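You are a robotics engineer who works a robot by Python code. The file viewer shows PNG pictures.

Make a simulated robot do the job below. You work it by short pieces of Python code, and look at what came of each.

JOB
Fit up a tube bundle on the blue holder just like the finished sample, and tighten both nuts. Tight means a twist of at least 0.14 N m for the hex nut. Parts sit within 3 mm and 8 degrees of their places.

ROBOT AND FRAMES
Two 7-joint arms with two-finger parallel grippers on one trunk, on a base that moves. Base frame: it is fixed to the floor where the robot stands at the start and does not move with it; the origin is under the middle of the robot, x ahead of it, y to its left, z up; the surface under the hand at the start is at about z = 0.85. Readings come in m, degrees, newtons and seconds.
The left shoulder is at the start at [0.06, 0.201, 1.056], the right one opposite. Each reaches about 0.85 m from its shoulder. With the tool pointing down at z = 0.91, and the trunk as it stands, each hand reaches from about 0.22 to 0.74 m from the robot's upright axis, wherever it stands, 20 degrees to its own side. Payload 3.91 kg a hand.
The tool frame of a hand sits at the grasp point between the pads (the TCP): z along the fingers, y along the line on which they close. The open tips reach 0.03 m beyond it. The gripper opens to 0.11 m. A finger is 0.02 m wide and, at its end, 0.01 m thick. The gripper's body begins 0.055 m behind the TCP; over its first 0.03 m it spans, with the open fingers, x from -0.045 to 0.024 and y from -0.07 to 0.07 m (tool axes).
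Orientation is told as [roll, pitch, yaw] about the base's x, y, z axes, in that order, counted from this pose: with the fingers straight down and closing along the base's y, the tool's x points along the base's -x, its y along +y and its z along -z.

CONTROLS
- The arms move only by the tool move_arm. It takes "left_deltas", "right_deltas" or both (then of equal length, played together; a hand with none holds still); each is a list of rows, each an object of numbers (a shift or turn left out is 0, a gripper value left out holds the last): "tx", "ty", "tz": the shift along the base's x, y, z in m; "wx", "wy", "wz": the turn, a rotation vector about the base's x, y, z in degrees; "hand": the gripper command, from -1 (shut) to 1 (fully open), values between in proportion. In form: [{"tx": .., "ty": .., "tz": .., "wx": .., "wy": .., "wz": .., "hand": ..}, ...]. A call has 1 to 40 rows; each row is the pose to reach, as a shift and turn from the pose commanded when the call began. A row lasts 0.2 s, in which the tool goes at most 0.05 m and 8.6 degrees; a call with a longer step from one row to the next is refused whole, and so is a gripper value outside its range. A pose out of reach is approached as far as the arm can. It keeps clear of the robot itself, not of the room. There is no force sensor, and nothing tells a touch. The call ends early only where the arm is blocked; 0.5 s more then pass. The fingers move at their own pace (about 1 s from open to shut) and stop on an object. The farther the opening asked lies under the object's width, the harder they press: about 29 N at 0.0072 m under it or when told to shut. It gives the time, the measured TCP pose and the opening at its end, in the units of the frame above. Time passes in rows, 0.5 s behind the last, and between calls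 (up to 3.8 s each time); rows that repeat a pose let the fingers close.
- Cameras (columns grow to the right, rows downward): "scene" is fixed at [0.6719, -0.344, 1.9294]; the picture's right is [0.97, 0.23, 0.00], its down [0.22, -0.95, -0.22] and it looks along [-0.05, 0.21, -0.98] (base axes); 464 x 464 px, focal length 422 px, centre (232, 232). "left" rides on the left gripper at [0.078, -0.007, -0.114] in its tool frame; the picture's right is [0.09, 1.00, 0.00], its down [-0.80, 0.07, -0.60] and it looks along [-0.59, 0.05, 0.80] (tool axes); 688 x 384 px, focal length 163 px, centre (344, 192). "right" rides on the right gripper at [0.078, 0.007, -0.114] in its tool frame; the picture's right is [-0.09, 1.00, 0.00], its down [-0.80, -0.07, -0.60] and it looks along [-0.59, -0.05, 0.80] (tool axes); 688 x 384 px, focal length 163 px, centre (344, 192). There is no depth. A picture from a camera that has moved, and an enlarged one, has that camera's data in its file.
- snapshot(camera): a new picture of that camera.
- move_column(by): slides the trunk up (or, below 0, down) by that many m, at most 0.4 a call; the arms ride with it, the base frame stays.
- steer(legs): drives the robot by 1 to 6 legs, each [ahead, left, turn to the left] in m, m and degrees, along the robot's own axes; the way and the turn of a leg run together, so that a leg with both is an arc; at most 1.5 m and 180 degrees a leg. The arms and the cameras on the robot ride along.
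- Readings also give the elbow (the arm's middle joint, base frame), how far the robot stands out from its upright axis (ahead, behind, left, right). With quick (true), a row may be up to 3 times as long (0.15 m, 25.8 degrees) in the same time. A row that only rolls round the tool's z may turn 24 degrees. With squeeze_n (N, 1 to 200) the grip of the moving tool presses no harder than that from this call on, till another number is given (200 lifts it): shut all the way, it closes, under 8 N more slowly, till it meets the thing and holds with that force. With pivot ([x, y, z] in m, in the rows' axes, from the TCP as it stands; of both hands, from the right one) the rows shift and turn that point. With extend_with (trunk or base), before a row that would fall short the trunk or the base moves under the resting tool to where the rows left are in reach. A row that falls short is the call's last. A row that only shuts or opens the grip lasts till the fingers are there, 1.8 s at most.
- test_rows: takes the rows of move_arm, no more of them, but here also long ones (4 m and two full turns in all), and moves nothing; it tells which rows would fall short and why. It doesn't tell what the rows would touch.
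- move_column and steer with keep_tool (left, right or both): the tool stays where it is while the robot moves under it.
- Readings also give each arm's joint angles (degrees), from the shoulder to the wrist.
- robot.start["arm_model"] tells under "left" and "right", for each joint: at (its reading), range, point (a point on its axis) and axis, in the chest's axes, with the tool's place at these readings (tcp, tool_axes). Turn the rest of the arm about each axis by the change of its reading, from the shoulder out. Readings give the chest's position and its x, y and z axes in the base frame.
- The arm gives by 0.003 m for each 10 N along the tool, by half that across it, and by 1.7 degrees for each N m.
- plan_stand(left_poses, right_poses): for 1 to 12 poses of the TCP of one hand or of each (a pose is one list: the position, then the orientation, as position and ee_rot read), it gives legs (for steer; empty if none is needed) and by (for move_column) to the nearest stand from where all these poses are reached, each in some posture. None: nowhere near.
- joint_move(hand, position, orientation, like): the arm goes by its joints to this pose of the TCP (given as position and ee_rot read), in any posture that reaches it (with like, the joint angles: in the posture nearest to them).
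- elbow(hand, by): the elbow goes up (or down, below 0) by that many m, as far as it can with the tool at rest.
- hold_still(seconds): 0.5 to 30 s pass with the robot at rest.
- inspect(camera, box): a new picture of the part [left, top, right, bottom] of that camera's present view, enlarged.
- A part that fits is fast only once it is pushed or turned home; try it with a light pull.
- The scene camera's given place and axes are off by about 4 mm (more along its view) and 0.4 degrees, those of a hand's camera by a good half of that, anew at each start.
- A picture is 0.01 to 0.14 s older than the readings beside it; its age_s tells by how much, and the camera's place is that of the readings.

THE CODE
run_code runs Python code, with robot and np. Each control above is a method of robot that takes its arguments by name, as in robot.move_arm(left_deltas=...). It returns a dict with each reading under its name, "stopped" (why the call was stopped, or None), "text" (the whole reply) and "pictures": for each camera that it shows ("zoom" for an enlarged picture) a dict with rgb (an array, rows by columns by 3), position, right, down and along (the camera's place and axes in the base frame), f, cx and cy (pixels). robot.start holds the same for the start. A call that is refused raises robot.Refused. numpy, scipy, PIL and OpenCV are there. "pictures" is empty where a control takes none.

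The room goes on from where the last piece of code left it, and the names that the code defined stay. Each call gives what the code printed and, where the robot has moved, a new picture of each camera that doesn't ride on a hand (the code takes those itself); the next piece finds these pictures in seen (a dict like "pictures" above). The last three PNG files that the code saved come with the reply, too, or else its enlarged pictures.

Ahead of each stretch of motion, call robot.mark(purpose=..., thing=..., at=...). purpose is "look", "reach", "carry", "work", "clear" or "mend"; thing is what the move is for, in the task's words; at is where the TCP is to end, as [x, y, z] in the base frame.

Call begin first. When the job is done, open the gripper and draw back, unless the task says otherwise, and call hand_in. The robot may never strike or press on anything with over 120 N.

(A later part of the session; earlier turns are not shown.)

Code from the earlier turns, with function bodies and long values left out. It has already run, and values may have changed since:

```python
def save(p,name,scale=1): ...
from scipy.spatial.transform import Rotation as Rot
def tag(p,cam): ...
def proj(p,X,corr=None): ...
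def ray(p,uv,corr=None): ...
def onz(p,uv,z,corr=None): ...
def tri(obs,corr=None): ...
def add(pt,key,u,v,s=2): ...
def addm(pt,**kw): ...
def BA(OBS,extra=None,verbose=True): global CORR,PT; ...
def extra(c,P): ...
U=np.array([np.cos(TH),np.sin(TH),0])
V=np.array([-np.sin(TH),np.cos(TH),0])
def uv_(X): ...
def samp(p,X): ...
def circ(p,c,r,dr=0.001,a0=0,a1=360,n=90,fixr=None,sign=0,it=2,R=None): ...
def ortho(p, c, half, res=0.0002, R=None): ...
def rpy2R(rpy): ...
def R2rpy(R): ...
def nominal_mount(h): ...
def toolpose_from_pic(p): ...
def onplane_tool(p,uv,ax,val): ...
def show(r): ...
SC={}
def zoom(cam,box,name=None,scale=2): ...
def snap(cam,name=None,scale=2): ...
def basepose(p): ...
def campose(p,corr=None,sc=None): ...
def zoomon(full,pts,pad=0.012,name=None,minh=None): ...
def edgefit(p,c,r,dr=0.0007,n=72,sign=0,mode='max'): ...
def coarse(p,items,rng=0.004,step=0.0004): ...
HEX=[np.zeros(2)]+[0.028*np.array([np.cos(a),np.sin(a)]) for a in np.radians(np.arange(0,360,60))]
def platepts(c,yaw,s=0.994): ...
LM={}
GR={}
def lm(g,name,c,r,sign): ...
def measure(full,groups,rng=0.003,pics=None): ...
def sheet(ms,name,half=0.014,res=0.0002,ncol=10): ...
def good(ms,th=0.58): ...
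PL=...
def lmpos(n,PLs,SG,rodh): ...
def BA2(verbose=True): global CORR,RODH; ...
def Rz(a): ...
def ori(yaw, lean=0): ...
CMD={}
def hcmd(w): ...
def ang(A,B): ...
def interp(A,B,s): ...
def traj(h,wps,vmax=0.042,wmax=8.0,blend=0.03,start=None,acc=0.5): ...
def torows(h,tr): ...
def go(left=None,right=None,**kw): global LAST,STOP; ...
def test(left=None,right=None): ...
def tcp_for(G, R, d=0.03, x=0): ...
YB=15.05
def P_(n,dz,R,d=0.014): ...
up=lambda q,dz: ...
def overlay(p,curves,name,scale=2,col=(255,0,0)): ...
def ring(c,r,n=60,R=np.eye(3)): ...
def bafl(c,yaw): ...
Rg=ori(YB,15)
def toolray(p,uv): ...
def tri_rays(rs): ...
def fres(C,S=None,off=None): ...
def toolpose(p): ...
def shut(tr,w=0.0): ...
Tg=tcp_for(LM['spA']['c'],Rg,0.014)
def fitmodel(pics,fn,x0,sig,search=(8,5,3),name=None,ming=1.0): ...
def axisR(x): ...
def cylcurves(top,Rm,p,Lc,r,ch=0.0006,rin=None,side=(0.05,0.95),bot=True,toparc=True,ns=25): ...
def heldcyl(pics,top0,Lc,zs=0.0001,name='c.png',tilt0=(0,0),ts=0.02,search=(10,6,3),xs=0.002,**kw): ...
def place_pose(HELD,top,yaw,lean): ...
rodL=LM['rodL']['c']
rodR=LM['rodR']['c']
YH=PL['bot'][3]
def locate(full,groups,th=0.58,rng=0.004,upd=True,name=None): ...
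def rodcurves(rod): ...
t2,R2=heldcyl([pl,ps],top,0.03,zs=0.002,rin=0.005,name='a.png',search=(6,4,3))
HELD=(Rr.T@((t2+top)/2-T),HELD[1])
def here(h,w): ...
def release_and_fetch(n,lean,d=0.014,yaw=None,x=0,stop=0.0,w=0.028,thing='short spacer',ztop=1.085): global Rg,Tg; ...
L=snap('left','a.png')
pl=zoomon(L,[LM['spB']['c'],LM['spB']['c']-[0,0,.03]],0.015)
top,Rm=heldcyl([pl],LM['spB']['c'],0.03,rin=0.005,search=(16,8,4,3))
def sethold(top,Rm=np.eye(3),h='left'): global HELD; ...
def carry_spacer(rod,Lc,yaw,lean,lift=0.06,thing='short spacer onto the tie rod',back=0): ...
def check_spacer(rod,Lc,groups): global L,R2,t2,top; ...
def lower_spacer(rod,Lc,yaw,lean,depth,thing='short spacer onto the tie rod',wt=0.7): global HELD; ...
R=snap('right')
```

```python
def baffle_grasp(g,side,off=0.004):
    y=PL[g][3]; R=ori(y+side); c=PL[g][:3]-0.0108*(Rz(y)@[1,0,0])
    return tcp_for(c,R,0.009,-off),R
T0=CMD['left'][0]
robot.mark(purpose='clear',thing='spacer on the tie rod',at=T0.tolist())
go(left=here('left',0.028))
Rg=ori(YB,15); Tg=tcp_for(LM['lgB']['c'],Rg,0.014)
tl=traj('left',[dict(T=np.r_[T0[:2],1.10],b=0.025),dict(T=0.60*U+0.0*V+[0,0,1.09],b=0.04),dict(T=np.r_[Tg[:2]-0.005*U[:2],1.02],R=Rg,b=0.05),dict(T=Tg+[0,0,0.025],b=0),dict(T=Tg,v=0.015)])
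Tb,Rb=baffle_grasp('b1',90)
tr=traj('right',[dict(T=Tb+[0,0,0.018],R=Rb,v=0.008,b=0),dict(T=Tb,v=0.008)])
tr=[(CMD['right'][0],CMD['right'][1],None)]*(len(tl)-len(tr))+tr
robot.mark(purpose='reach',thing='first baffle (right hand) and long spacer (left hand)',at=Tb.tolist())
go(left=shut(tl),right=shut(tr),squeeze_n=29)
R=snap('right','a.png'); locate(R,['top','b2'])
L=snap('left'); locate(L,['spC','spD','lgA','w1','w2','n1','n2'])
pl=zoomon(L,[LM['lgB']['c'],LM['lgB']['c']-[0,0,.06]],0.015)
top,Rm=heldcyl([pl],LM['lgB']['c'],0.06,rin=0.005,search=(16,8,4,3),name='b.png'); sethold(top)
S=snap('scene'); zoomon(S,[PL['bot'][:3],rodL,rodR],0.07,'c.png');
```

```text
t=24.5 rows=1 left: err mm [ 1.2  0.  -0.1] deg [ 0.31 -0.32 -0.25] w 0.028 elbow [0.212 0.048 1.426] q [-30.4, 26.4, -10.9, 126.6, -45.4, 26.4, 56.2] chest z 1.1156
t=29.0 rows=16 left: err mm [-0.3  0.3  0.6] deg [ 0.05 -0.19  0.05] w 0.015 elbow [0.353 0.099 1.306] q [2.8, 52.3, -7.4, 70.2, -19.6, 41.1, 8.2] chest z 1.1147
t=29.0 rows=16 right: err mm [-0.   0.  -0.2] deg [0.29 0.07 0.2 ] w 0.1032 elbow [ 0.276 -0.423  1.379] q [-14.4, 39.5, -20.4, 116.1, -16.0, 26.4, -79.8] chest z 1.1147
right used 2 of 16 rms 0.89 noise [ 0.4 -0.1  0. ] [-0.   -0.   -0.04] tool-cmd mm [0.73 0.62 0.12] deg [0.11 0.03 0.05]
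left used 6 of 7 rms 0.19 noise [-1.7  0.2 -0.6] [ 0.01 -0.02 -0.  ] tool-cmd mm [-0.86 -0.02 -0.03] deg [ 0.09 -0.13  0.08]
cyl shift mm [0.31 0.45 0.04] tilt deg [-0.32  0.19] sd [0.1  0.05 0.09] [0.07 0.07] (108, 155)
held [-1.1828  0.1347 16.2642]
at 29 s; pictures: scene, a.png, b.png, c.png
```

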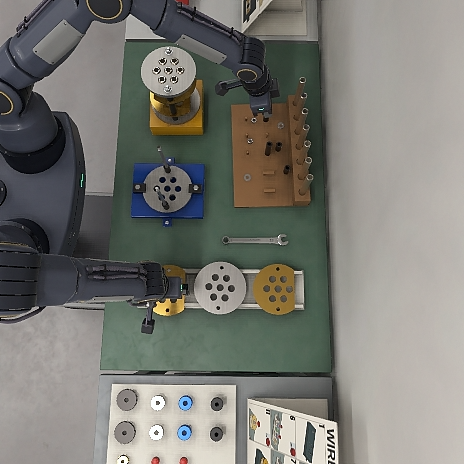

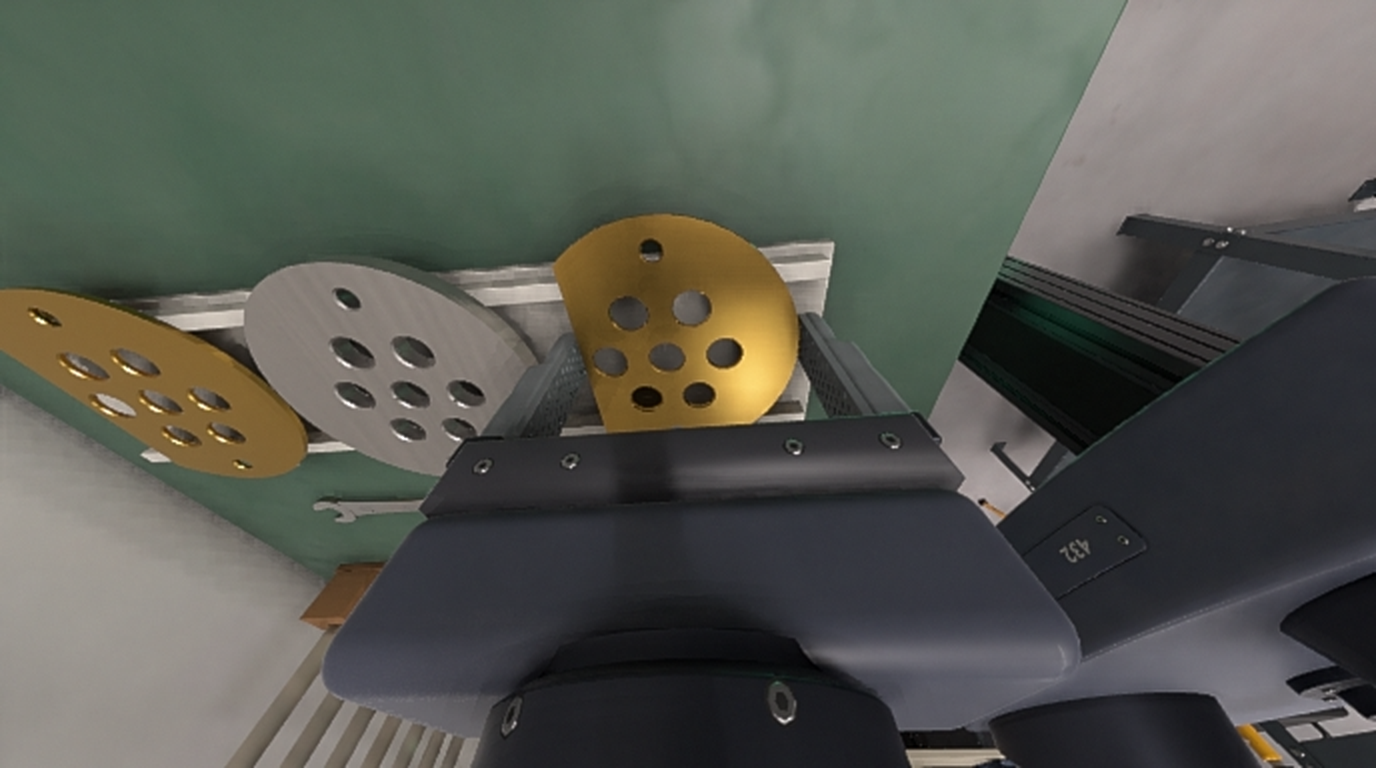

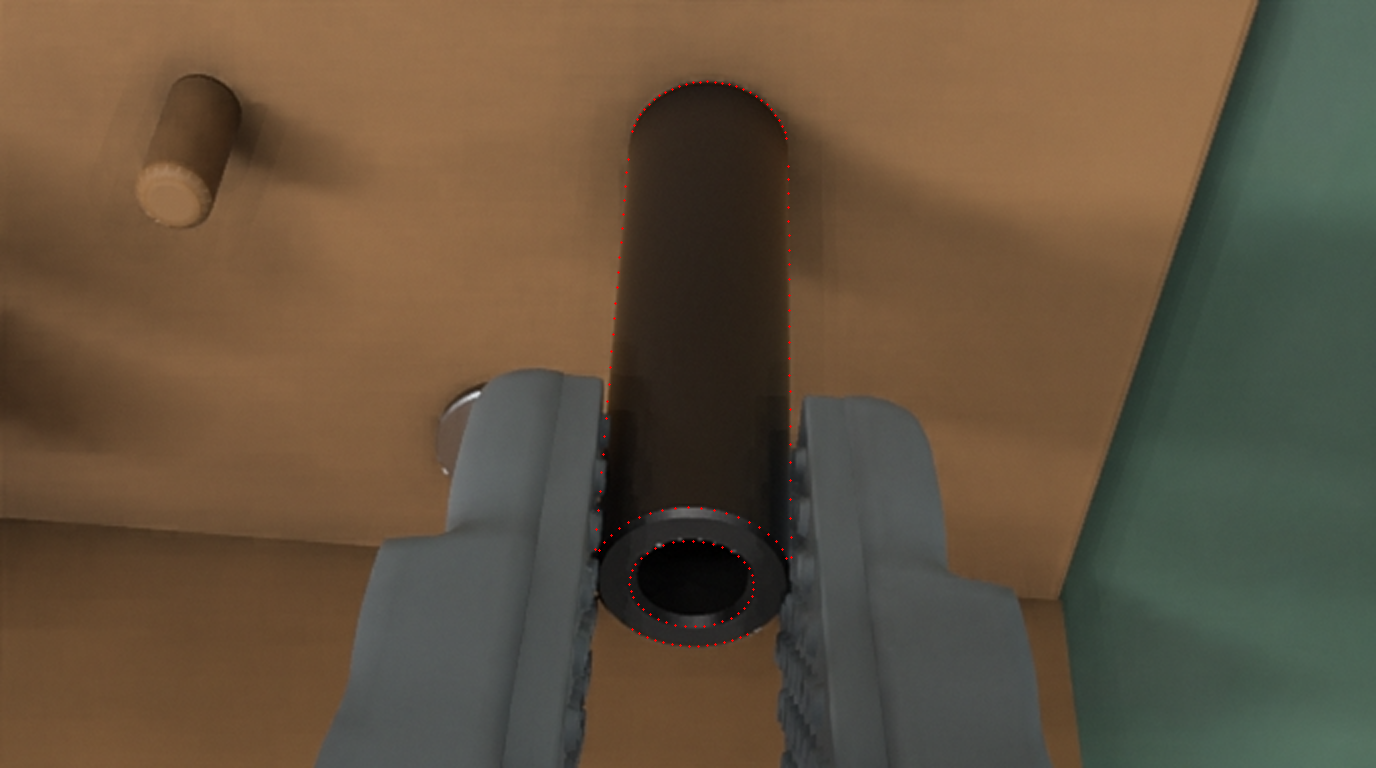

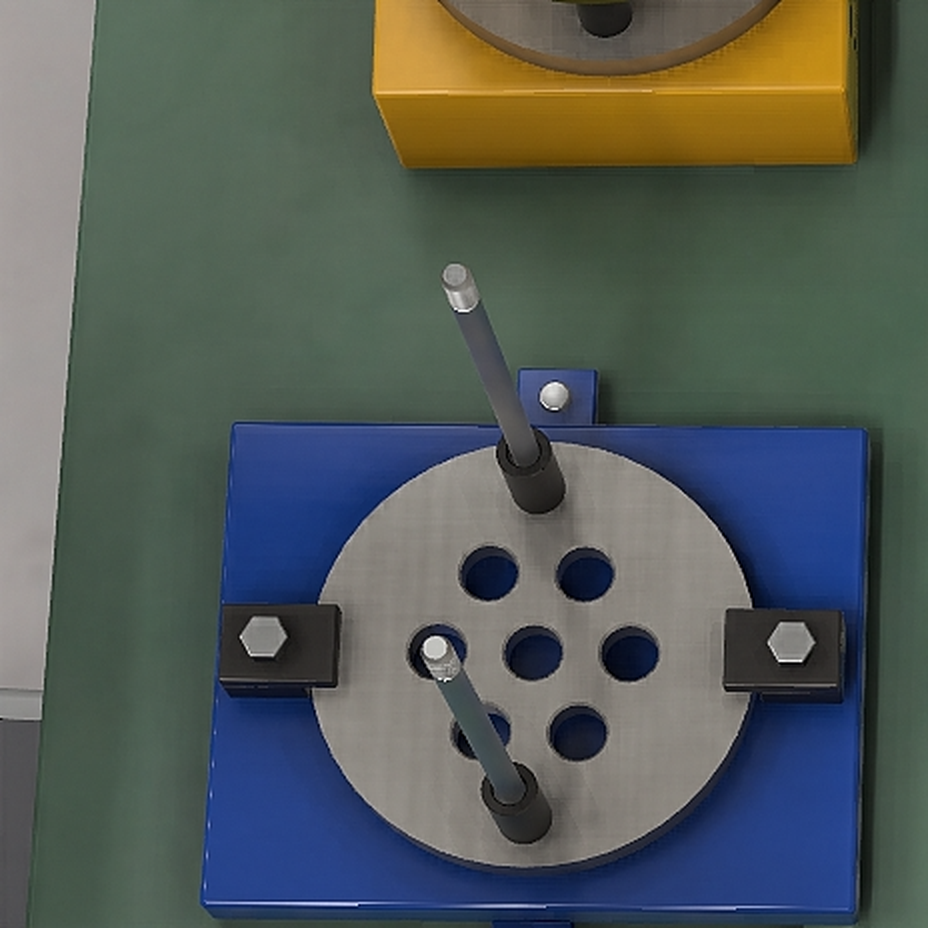

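```python
def platecurves(c,Rm,kind='baffle',holes=True,rh=None):
    Rr=0.063 if kind=='baffle' else 0.065; cs=[]
    if kind=='baffle':
        a0=np.arccos(0.0414/0.063); t=np.linspace(a0+.03,2*np.pi-a0-.03,110); cs.append(np.stack([Rr*np.cos(t),Rr*np.sin(t),0*t],-1))
        t=np.linspace(-.046,.046,40); cs.append(np.stack([0*t+0.0414,t,0*t],-1))
    else: cs.append(ring(np.zeros(3),Rr,140))
    if holes:
        for h in HEX: cs.append(ring(np.r_[h,0],rh or (0.0089 if kind=='baffle' else 0.00905),20))
        for y in (.05,-.05): cs.append(ring(np.array([0,y,0]),0.0049 if kind=='baffle' else 0.0051,20))
    return [c+q@Rm.T for q in cs]
def fitplate(pics,c0,R0_,kind='baffle',sig=(.002,.002,.001,.005,.005,.02),search=(10,5,3),name='a.png'):
    Rf=lambda x:Rot.from_rotvec(x[3:]).as_matrix()@R0_
    x,sd,n=fitmodel(pics,lambda x,p:platecurves(x[:3],Rf(x),kind),np.r_[c0,0,0,0],sig,search,name)
    print('plate shift mm',np.round((x[:3]-c0)*1000,2),'rot',np.round(np.degrees(x[3:]),2),'sd',np.round(sd[:3]*1000,2),np.round(np.degrees(sd[3:]),2),n)
    return x[:3],Rf(x)
HL=HELD
SC[('right',R['stop'])]=np.zeros(6)
locate(R,['top','b2'],rng=0.003,th=0.45,name='b.png')
pr=zoomon(R,ring(PL['b1'][:3],0.063),0.003)
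c,Rm=fitplate([pr],PL['b1'][:3],Rz(PL['b1'][3]))
sethold(c,Rm,'right'); HR=HELD; HELD=HL
print(np.degrees(Rot.from_matrix(HR[1]@ori(90)).as_rotvec()))
```

```text
right used 5 of 16 rms 0.44 noise [-0.7  0.7  0.3] [0.   0.01 0.  ] tool-cmd mm [0.92 0.93 0.29] deg [-0.01  0.04 -0.03]
plate shift mm [ 1.71  1.61 -0.21] rot [0.21 0.47 0.02] sd [0.03 0.04 0.08] [0.12 0.11 0.07] (189, 330)
held [ -3.9983 -10.8905  21.6191]
[-0.3691 -0.2029 -0.008 ]
at 29 s; pictures: b.png, a.png
```

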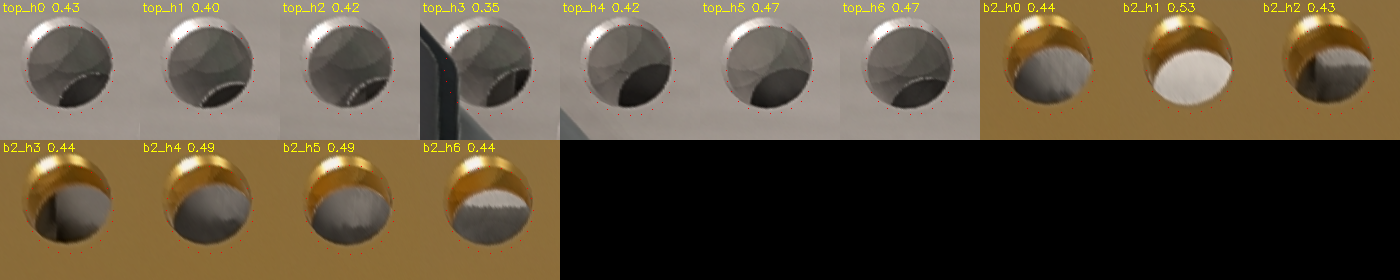

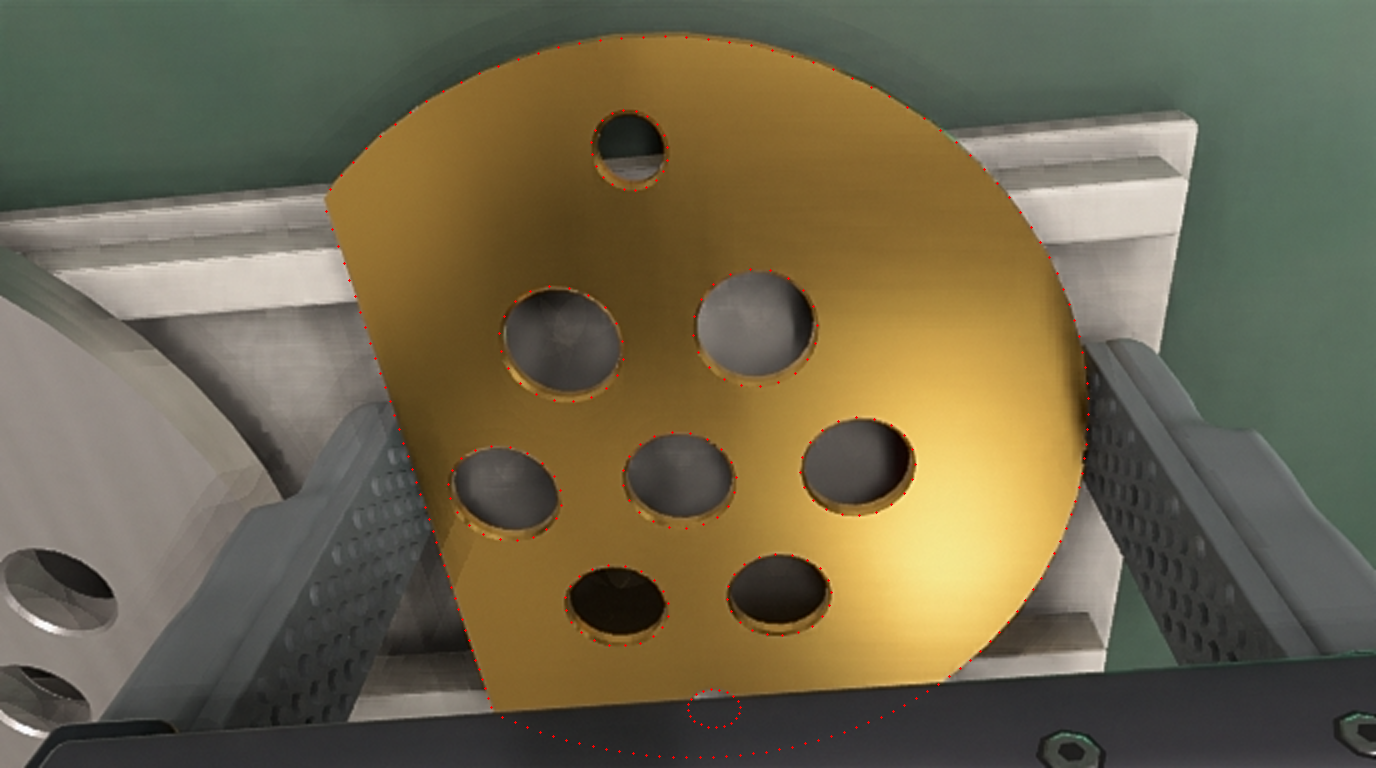

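```python
CMD['right'][0]=CMD['right'][0]-(c-PL['b1'][:3])
HR=(HR[0],CMD['right'][1].T@Rz(PL['b1'][3]))
def plate_pose(H,c,yaw):
    R=Rz(yaw)@H[1].T; return np.array(c)-R@H[0],R
CB=PL['bot'][:3].copy(); ZR=rodL[2]
def carry_baffle(yaw,thing):
    Tp,Rp=plate_pose(HR,np.r_[CB[:2],ZR+0.003+0.004],yaw); T0=CMD['right'][0]
    robot.mark(purpose='carry',thing=thing,at=Tp.tolist())
    return Tp,Rp,T0
Tp,Rp,T0=carry_baffle(YH,'first baffle onto the tie rods')
go(right=traj('right',[dict(T=T0+[0,0,0.015],v=0.015,b=0),dict(T=np.r_[T0[:2]+0.03*V[:2],Tp[2]+0.02],b=0.07),dict(T=Tp+[0,0,0.016],R=Rp,b=0.012),dict(T=Tp,v=0.01)]))
R=snap('right','b.png')
locate(R,['bot','smp','w1','n1','n2'],name='c.png')
T,Rr=CMD['right']; c=T+Rr@HR[0]; Rm=Rr@HR[1]
S=snap('scene'); pr=zoomon(R,ring(c,0.063),0.003); ps=zoomon(S,ring(c,0.063),0.003)
c2,Rm2=fitplate([pr,ps],c,Rm,search=(6,4,3))
for s,rod in ((1,rodL),(-1,rodR)): print('pred',(c+Rm@[0,s*.05,0]-rod)*1000,'fit',(c2+Rm2@[0,s*.05,0]-rod)*1000)
```

```text
t=32.7 rows=13 right: err mm [-0.7  0.4  0.1] deg [-0.08 -0.17 -0.07] w 0.1032 elbow [ 0.205 -0.325  1.419] q [-50.1, 38.6, -11.1, 96.0, -9.6, 59.3, -45.7] chest z 1.1156
right used 1 of 19 rms 0.06 noise [-0.2  0.4 -0.1] [-0.01 -0.   -0.  ] tool-cmd mm [ 0.35  0.52 -0.6 ] deg [-0.17 -0.01 -0.18]
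plate shift mm [-0.24 -0.25  0.04] rot [ 0.5  -0.11 -0.11] sd [0.03 0.04 0.08] [0.11 0.1  0.06] (228, 660)
pred [0.5342 0.4639 6.2367] fit [0.3886 0.2328 6.6761]
pred [0.2227 0.3938 6.5332] fit [-0.114   0.1208  6.1677]
at 33 s; pictures: scene, c.png, a.png, 1a.png
```

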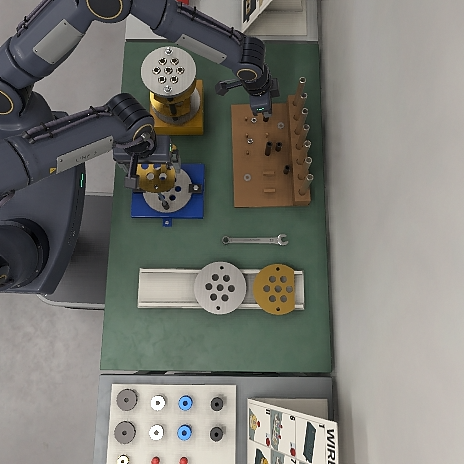

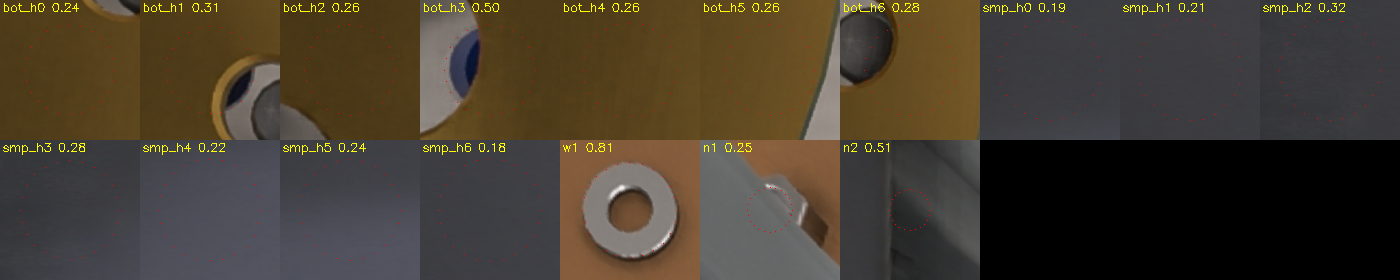

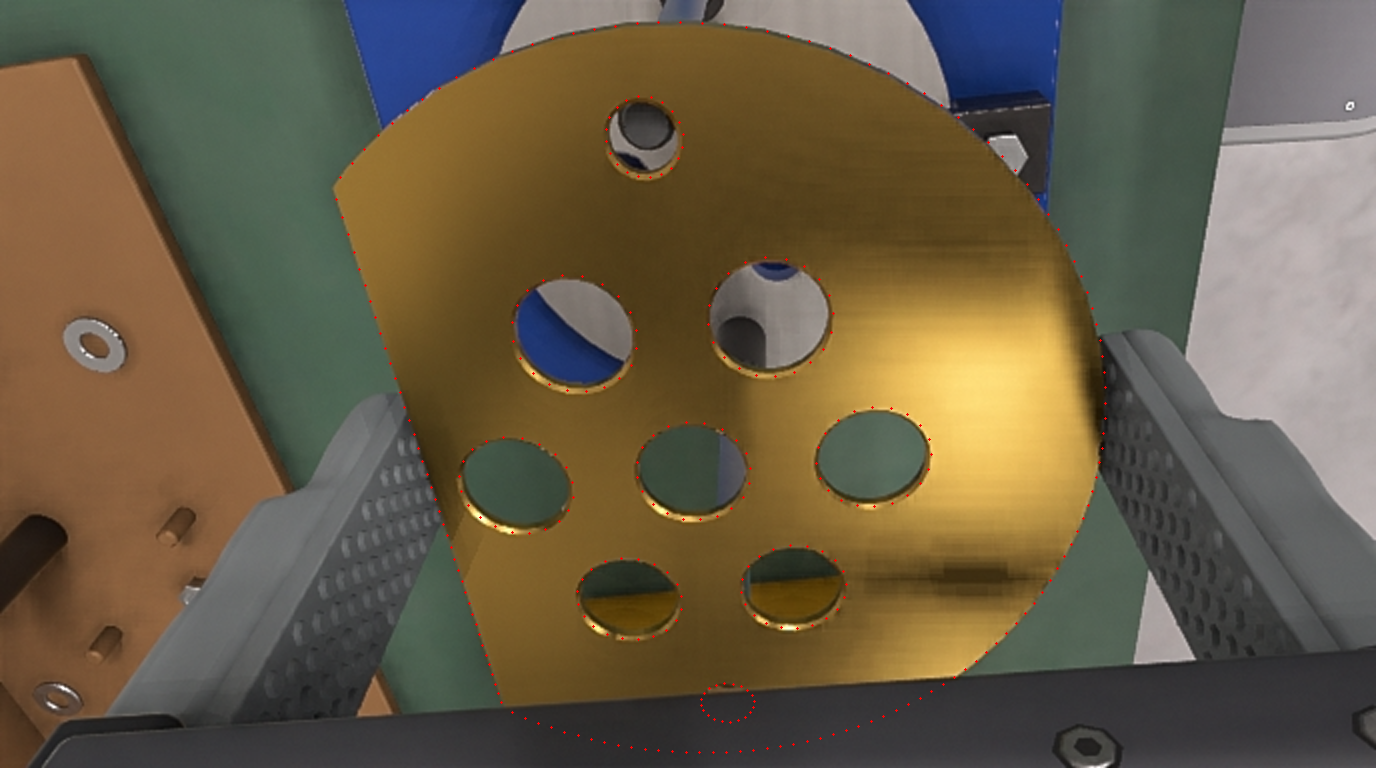

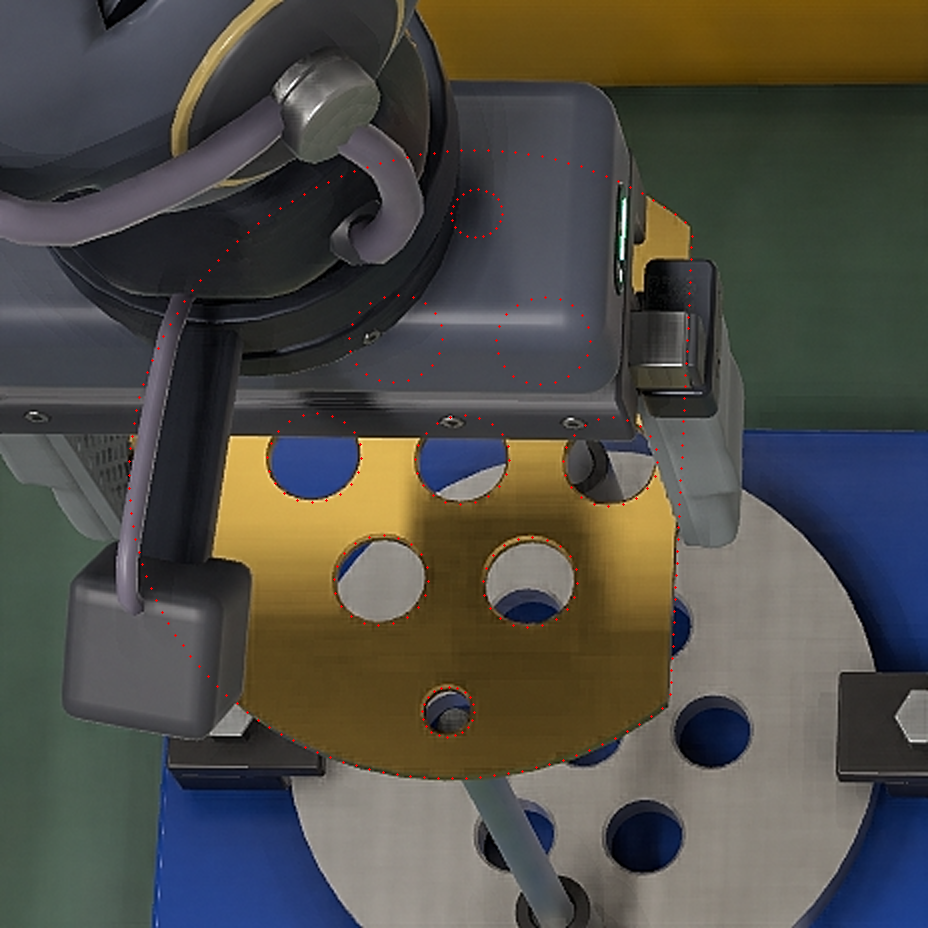

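```python
def joint(full,static,scene_pic,heldfn,name='a.png',search=(8,5,3)):
    """static: list of (picture, curves); heldfn(T,R,p)->curves seen in the scene picture"""
    h=full['cam'];key=(h,full['stop']); cur={id(p):cs for p,cs in static}
    def fn(x,p):
        SC[key]=x
        if p['cam']=='scene': return heldfn(*toolpose(full),p)
        return cur[id(p)]
    x0=SC.get(key,np.zeros(6)).copy()
    x,sd,n=fitmodel([p for p,_ in static]+([scene_pic] if scene_pic else []),fn,x0,np.r_[[.001]*3,[np.radians(.05)]*3],search,name)
    SC[key]=x; T,R=toolpose(full)
    print('joint: tool-cmd',np.round((T-CMD[h][0])*1000,2),'sd',np.round(sd[:3]*1000,2),n); CMD[h]=[T,R]
def arcw(c,r,a0,a1,n=40):
    t=np.radians(np.linspace(a0,a1,n)); return np.asarray(c)+r*np.stack([np.cos(t),np.sin(t),0*t],-1)
p1=zoomon(R,[rodR],0.006); p2=zoomon(R,ring(CB,0.065),0.003); p3=zoomon(R,[LM['w1']['c']],0.01)
joint(R,[(p1,[ring(rodR,0.003,30)]),(p2,[arcw(CB,0.065,YH-170,YH-10,80)]),(p3,[ring(LM['w1']['c'],0.009,20)])],ps,lambda T,Rr,p:platecurves(T+Rr@HR[0],Rr@HR[1]))
T,Rr=CMD['right']; c=T+Rr@HR[0]; Rm=Rr@HR[1]
for s,rod in ((1,rodL),(-1,rodR)): print((c+Rm@[0,s*.05,0]-rod)*1000)
```

```text
joint: tool-cmd [-0.4  -0.39  0.33] sd [0.08 0.07 0.16] (185, 460)
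[0.1401 0.0777 6.589 ]
[-0.156   0.011   6.8622]
at 33 s; pictures: 1a.png, 2a.png, 3a.png
```

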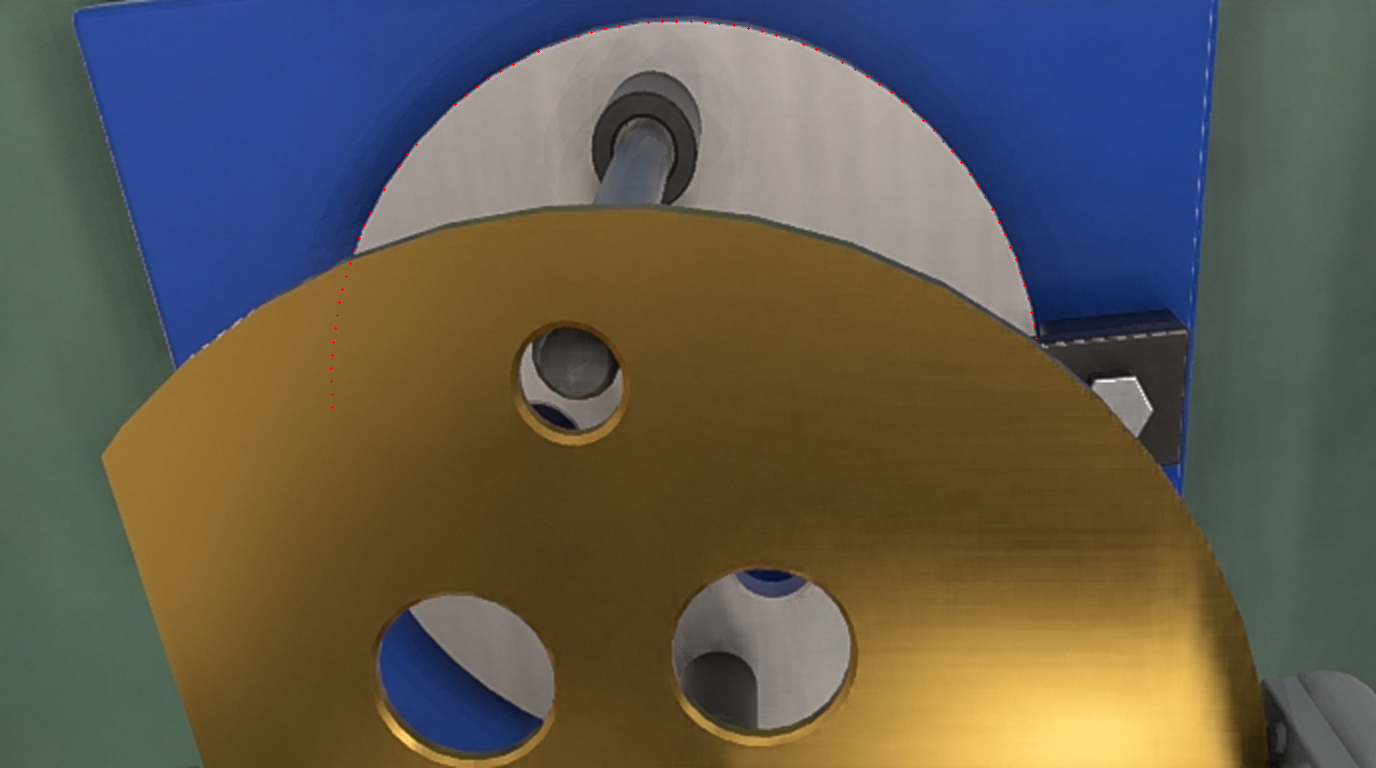

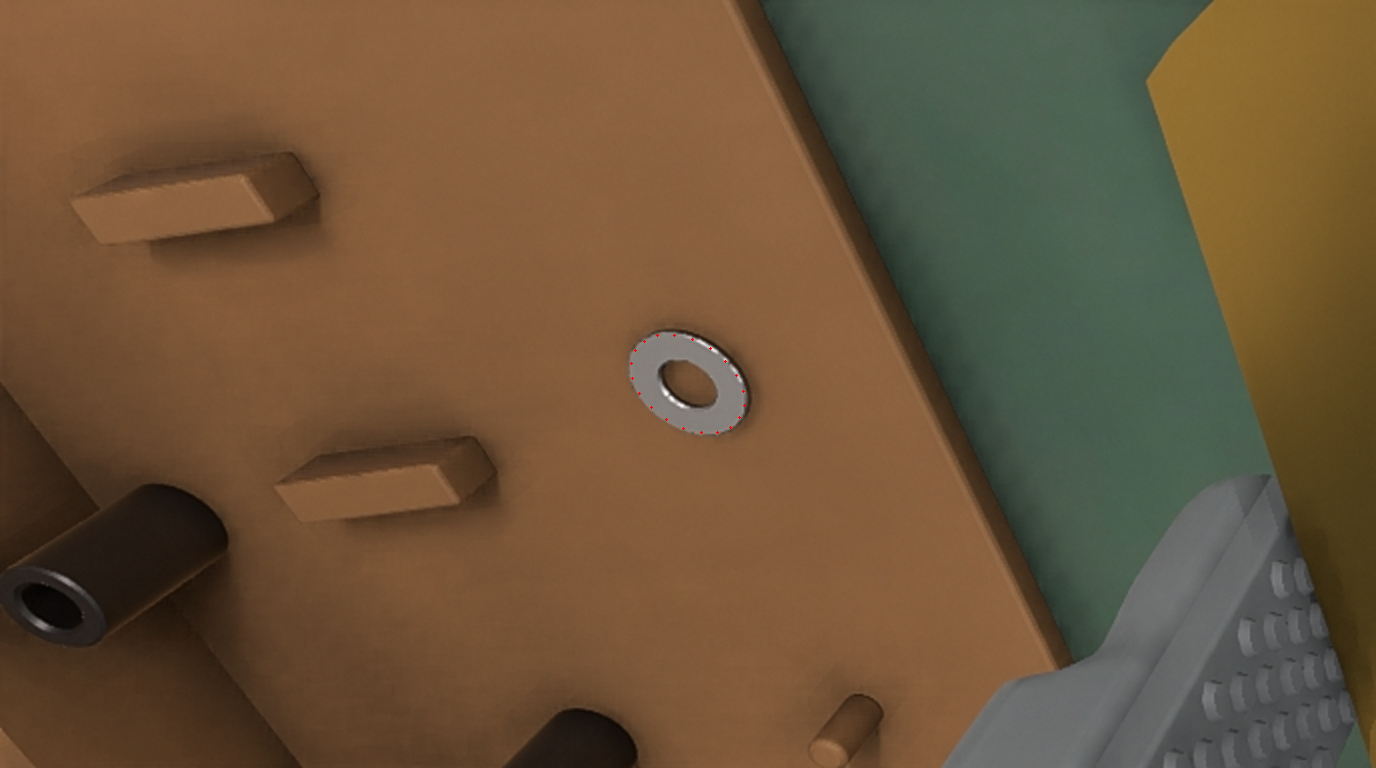

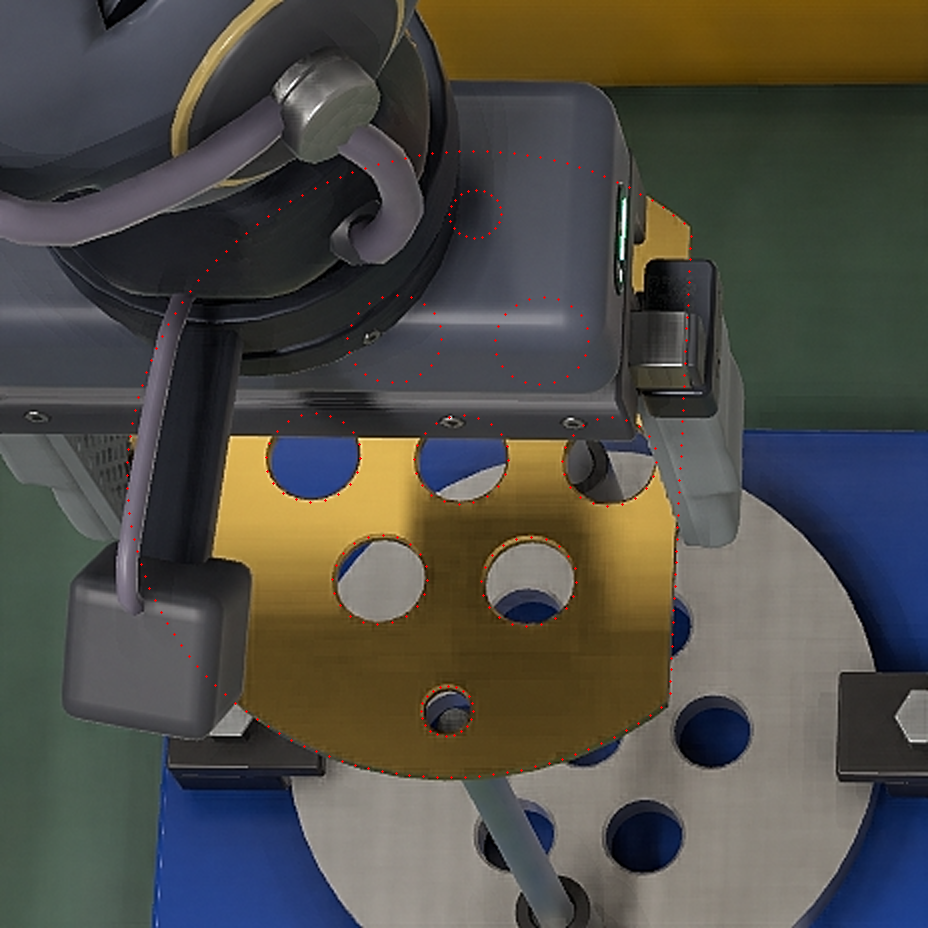

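```python
def lower_baffle(yaw,zseat,thing):
    Tp,Rp=plate_pose(HR,np.r_[CB[:2],ZR+0.003+0.001],yaw); Te,_=plate_pose(HR,np.r_[CB[:2],zseat+0.0004],yaw)
    robot.mark(purpose='carry',thing=thing,at=Te.tolist())
    go(right=traj('right',[dict(T=Tp,R=Rp,v=0.004,b=0),dict(T=Tp-[0,0,0.008],v=0.004,b=0),dict(T=Te+[0,0,.007],v=0.018,b=0),dict(T=Te,v=0.005)]))
lower_baffle(YH,CB[2]+0.033,'first baffle onto the tie rods')
R=snap('right','b.png'); S=snap('scene')
c=np.r_[CB[:2],CB[2]+0.033]
pr=zoomon(R,ring(c,0.063),0.003)
T,Rr=toolpose(R); c2,Rm2=fitplate([pr],T+Rr@HR[0],Rr@HR[1],search=(6,4,3)); print(c2-c)
```

```text
t=35.3 rows=11 right: err mm [ 2.5 -0.2 -0.1] deg [-0.17 -0.19 -0.07] w 0.1032 elbow [ 0.255 -0.275  1.379] q [-46.7, 52.3, -12.0, 101.7, -9.9, 39.6, -45.5] chest z 1.1157
plate shift mm [-0.02 -0.26  0.46] rot [ 1.21  0.3  -0.21] sd [0.04 0.04 0.1 ] [0.12 0.12 0.08] (152, 330)
[ 0.0006 -0.0007  0.0012]
at 35 s; pictures: scene, b.png, a.png
```

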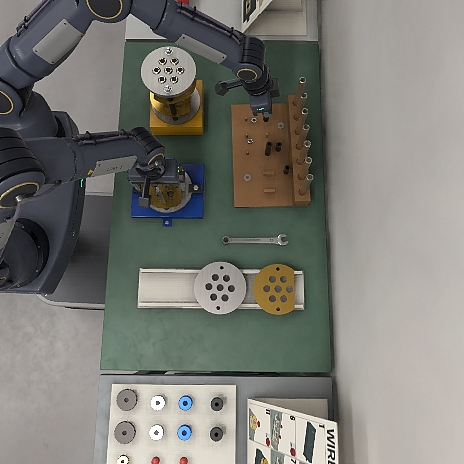

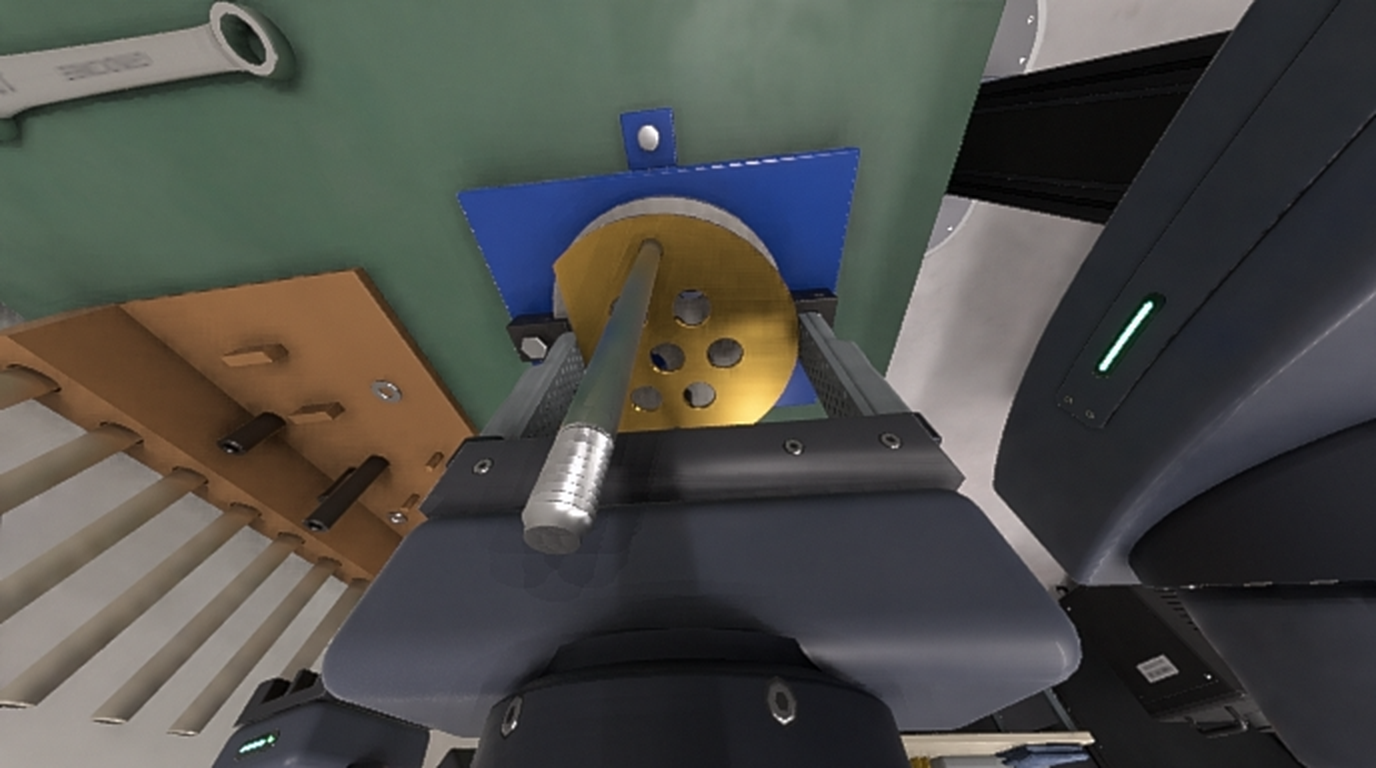

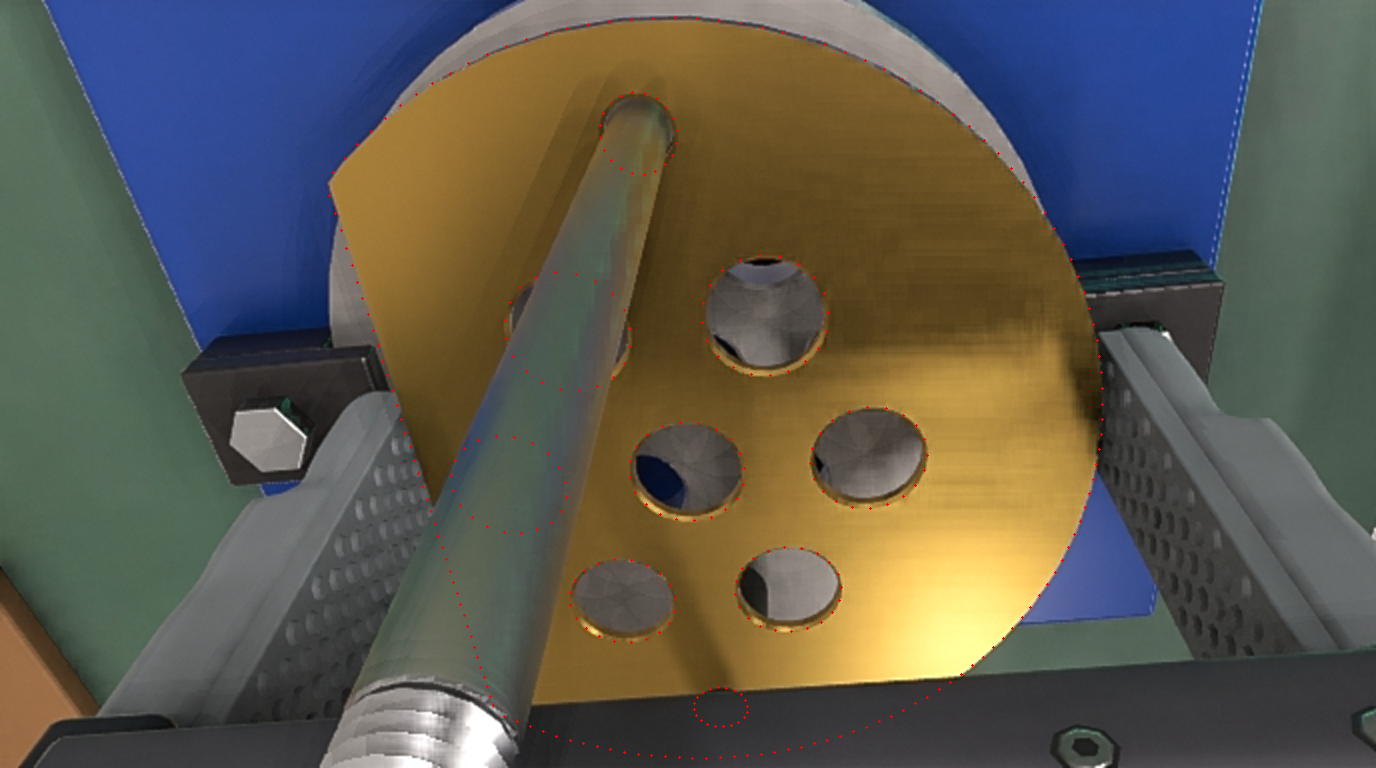

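```python
T0=CMD['right'][0]
robot.mark(purpose='clear',thing='first baffle',at=(T0+[0,0,0.14]).tolist())
go(right=here('right',0.11))
Tb,Rb=baffle_grasp('b2',-90)
mid=np.r_[(T0[:2]+Tb[:2])/2-0.02*V[:2],1.085]
tr=traj('right',[dict(T=T0+[0,0,0.10],b=0),dict(T=T0+[0,0,0.15],b=0.03),dict(T=mid,R=ori(YH+35),b=0.06),dict(T=Tb+[0,0,0.15],R=ori(YH-30),b=0.05),dict(T=Tb+[0,0,0.035],R=Rb)])
HELD=HL
Tp,Rp=place_pose(HELD,rodL+[0,0,0.06+0.005],8,15); T1=CMD['left'][0]
tl=traj('left',[dict(T=T1+[0,0,0.13],b=0.05),dict(T=np.r_[Tp[:2]*0.55+T1[:2]*0.45-0.015*V[:2],Tp[2]+0.02],b=0.05),dict(T=Tp+[0,0,0.015],R=Rp,b=0.012),dict(T=Tp,v=0.012)])
print(len(tr),len(tl))
tl=[(T1,CMD['left'][1],None)]*(len(tr)-len(tl))+tl
test(left=tl,right=tr)
robot.mark(purpose='carry',thing='long spacer onto the tie rod (right hand goes to the second baffle)',at=Tp.tolist())
go(left=tl,right=tr)
del GR['b1']
L=snap('left','b.png')
S=snap('scene'); ps=zoomon(S,ring(np.r_[CB[:2],CB[2]+0.033],0.063),0.003)
cb1,Rb1=fitplate([ps],np.r_[CB[:2],CB[2]+0.033],Rz(YH),sig=(.001,.001,.0001,.0005,.0005,.02),search=(5,3),name='c.png')
```

```text
t=36.3 rows=1 right: err mm [ 2.6 -0.2 -0.5] deg [ 0.19 -0.   -0.07] w 0.1098 elbow [ 0.253 -0.274  1.38 ] q [-46.3, 52.2, -11.7, 101.8, -9.8, 39.3, -45.8] chest z 1.1157
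28 13
right hand would fall short: row 28 (row 28: joint 7 at its end (1 is at the shoulder); short by 0.002 m and 80.0 degrees; another posture of the arm reaches the last pose; with extend_with the robot looks for a place from which the rows are in reach)
t=42.5 rows=28 left: err mm [-0.2 -0.1  0.7] deg [ 0.17 -0.23 -0.25] w 0.015 elbow [0.134 0.113 1.435] q [-29.7, 9.7, -0.9, 116.9, -30.9, 52.7, 42.0] chest z 1.1146
t=42.5 rows=28 right: err mm [0.9 0.6 0.1] deg [-0.04  0.2   0.18] w 0.1098 elbow [ 0.389 -0.345  1.216] q [-13.4, 76.6, -43.4, 34.9, 22.7, 75.1, 82.5] chest z 1.1146
plate shift mm [-0.3  -0.06 -0.02] rot [ 0.01 -0.02 -0.11] sd [0.05 0.05 0.1 ] [0.03 0.03 0.08] (158, 330)
at 42 s; pictures: scene, b.png, c.png
```

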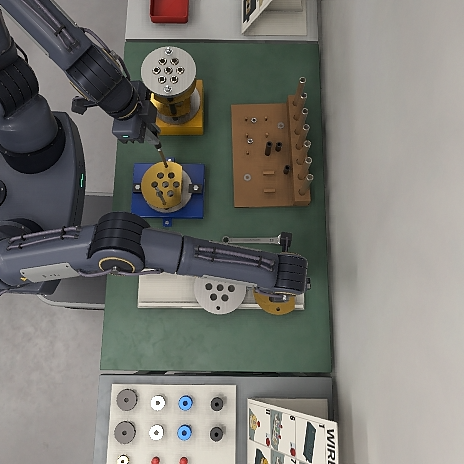

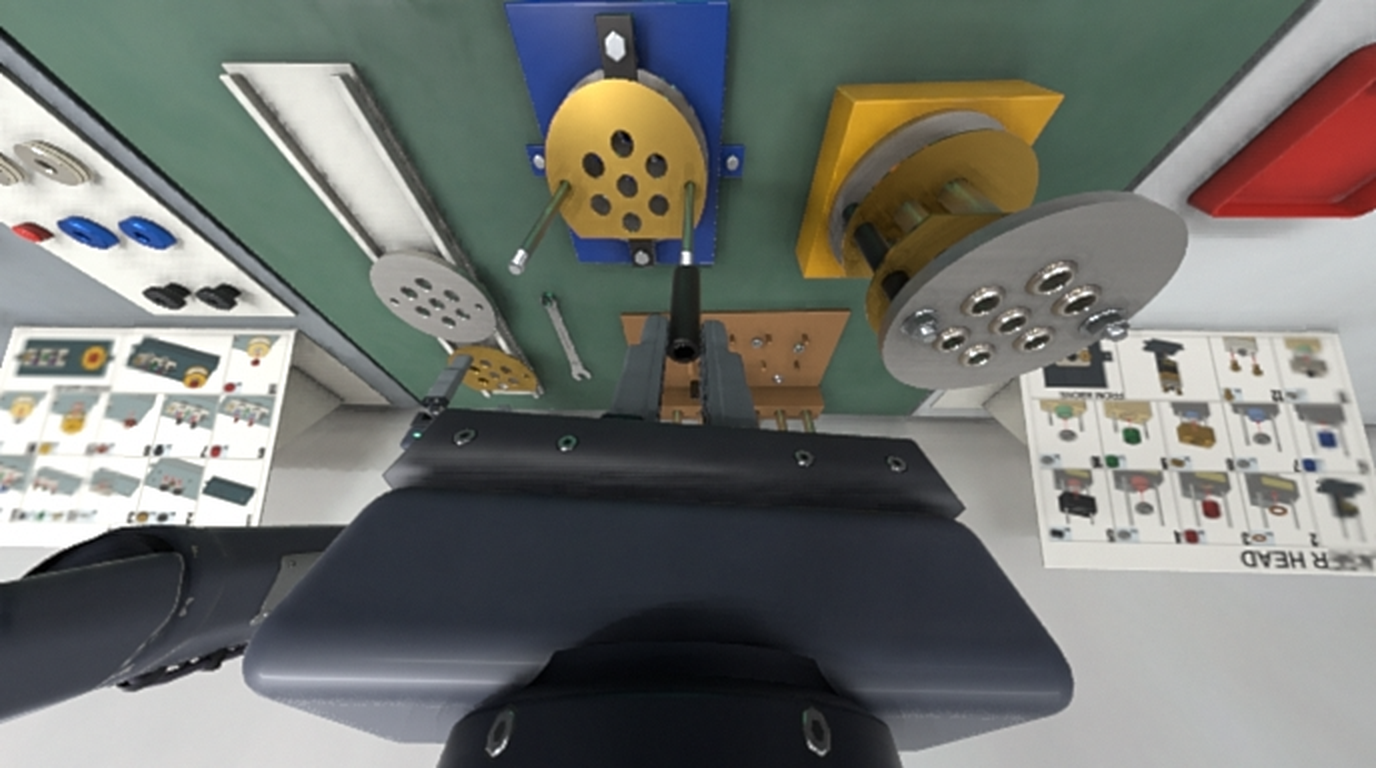

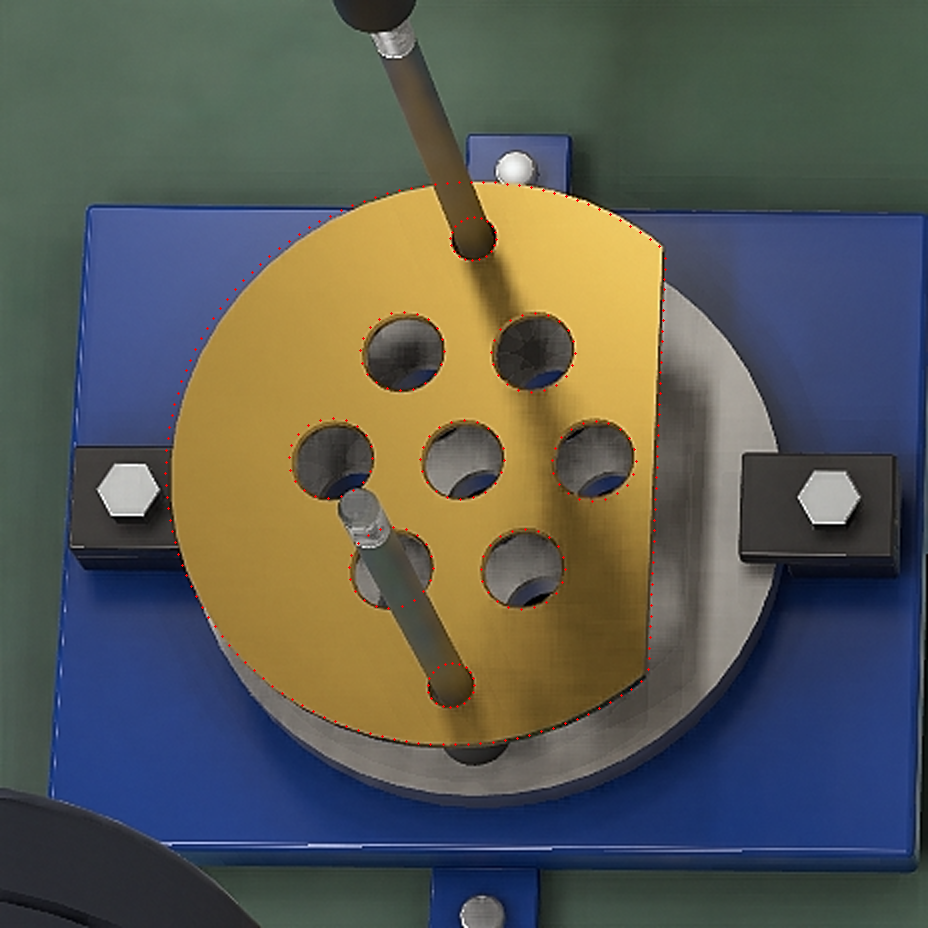

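```python
def torows(h,tr):
    T0,R0_=CMD[h]; rows=[]; prev=np.zeros(3)
    for T,R,w in tr:
        d=T-T0; rv=np.degrees(Rot.from_matrix(R@R0_.T).as_rotvec()); n=np.linalg.norm(rv)
        if n>1e-6:
            alt=rv*(n-360)/n
            if np.linalg.norm(alt-prev)<np.linalg.norm(rv-prev): rv=alt
        prev=rv
        row=dict(tx=d[0],ty=d[1],tz=d[2],wx=rv[0],wy=rv[1],wz=rv[2]); row={k:round(float(v),6) for k,v in row.items()}
        if w is not None: row['hand']=hcmd(w)
        rows.append(row)
    return rows
_go=go
def go(left=None,right=None,**kw):
    trs={h:list(t) for h,t in (('left',left),('right',right)) if t}; n=max(len(t) for t in trs.values())
    for t in trs.values(): t+=[t[-1]]*(n-len(t))
    tx=robot.test_rows(**{h+'_deltas':torows(h,t[:40]) for h,t in trs.items()})['text']
    if 'every row is in reach' not in tx: raise RuntimeError(tx)
    return _go(left=left,right=right,**kw)
check_spacer(rodL,0.06,['rodR','smp','top','n1','n2','w2'])
pl=zoomon(L,ring(cb1,0.063),0.003)
cb1,Rb1=fitplate([ps,pl],cb1,Rb1,sig=(.001,.001,.001,.05,.05,.02),search=(12,8,5,3),name='c.png'); print(cb1-CB)
```

```text
left used 16 of 20 rms 0.66 noise [-0.7 -1.9 -0.5] [0.01 0.01 0.01] tool-cmd mm [-0.18  0.35 -0.32] deg [ 0.19 -0.23 -0.22]
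pred bottom - rod [0.1237 0.5741 4.7094]
cyl shift mm [-0.71 -0.22  0.68] tilt deg [ 0.04 -0.32] sd [0.03 0.03 0.03] [0.05 0.04] (185, 310)
fit bottom - rod [-0.4855  0.2017  5.3854]
plate shift mm [ 0.22 -0.15  0.64] rot [ 0.82 -3.61 -0.06] sd [0.02 0.02 0.06] [0.1  0.11 0.05] (520, 660)
[-0.0001 -0.0002  0.0336]
at 42 s; pictures: a.png, c.png, 1c.png
```

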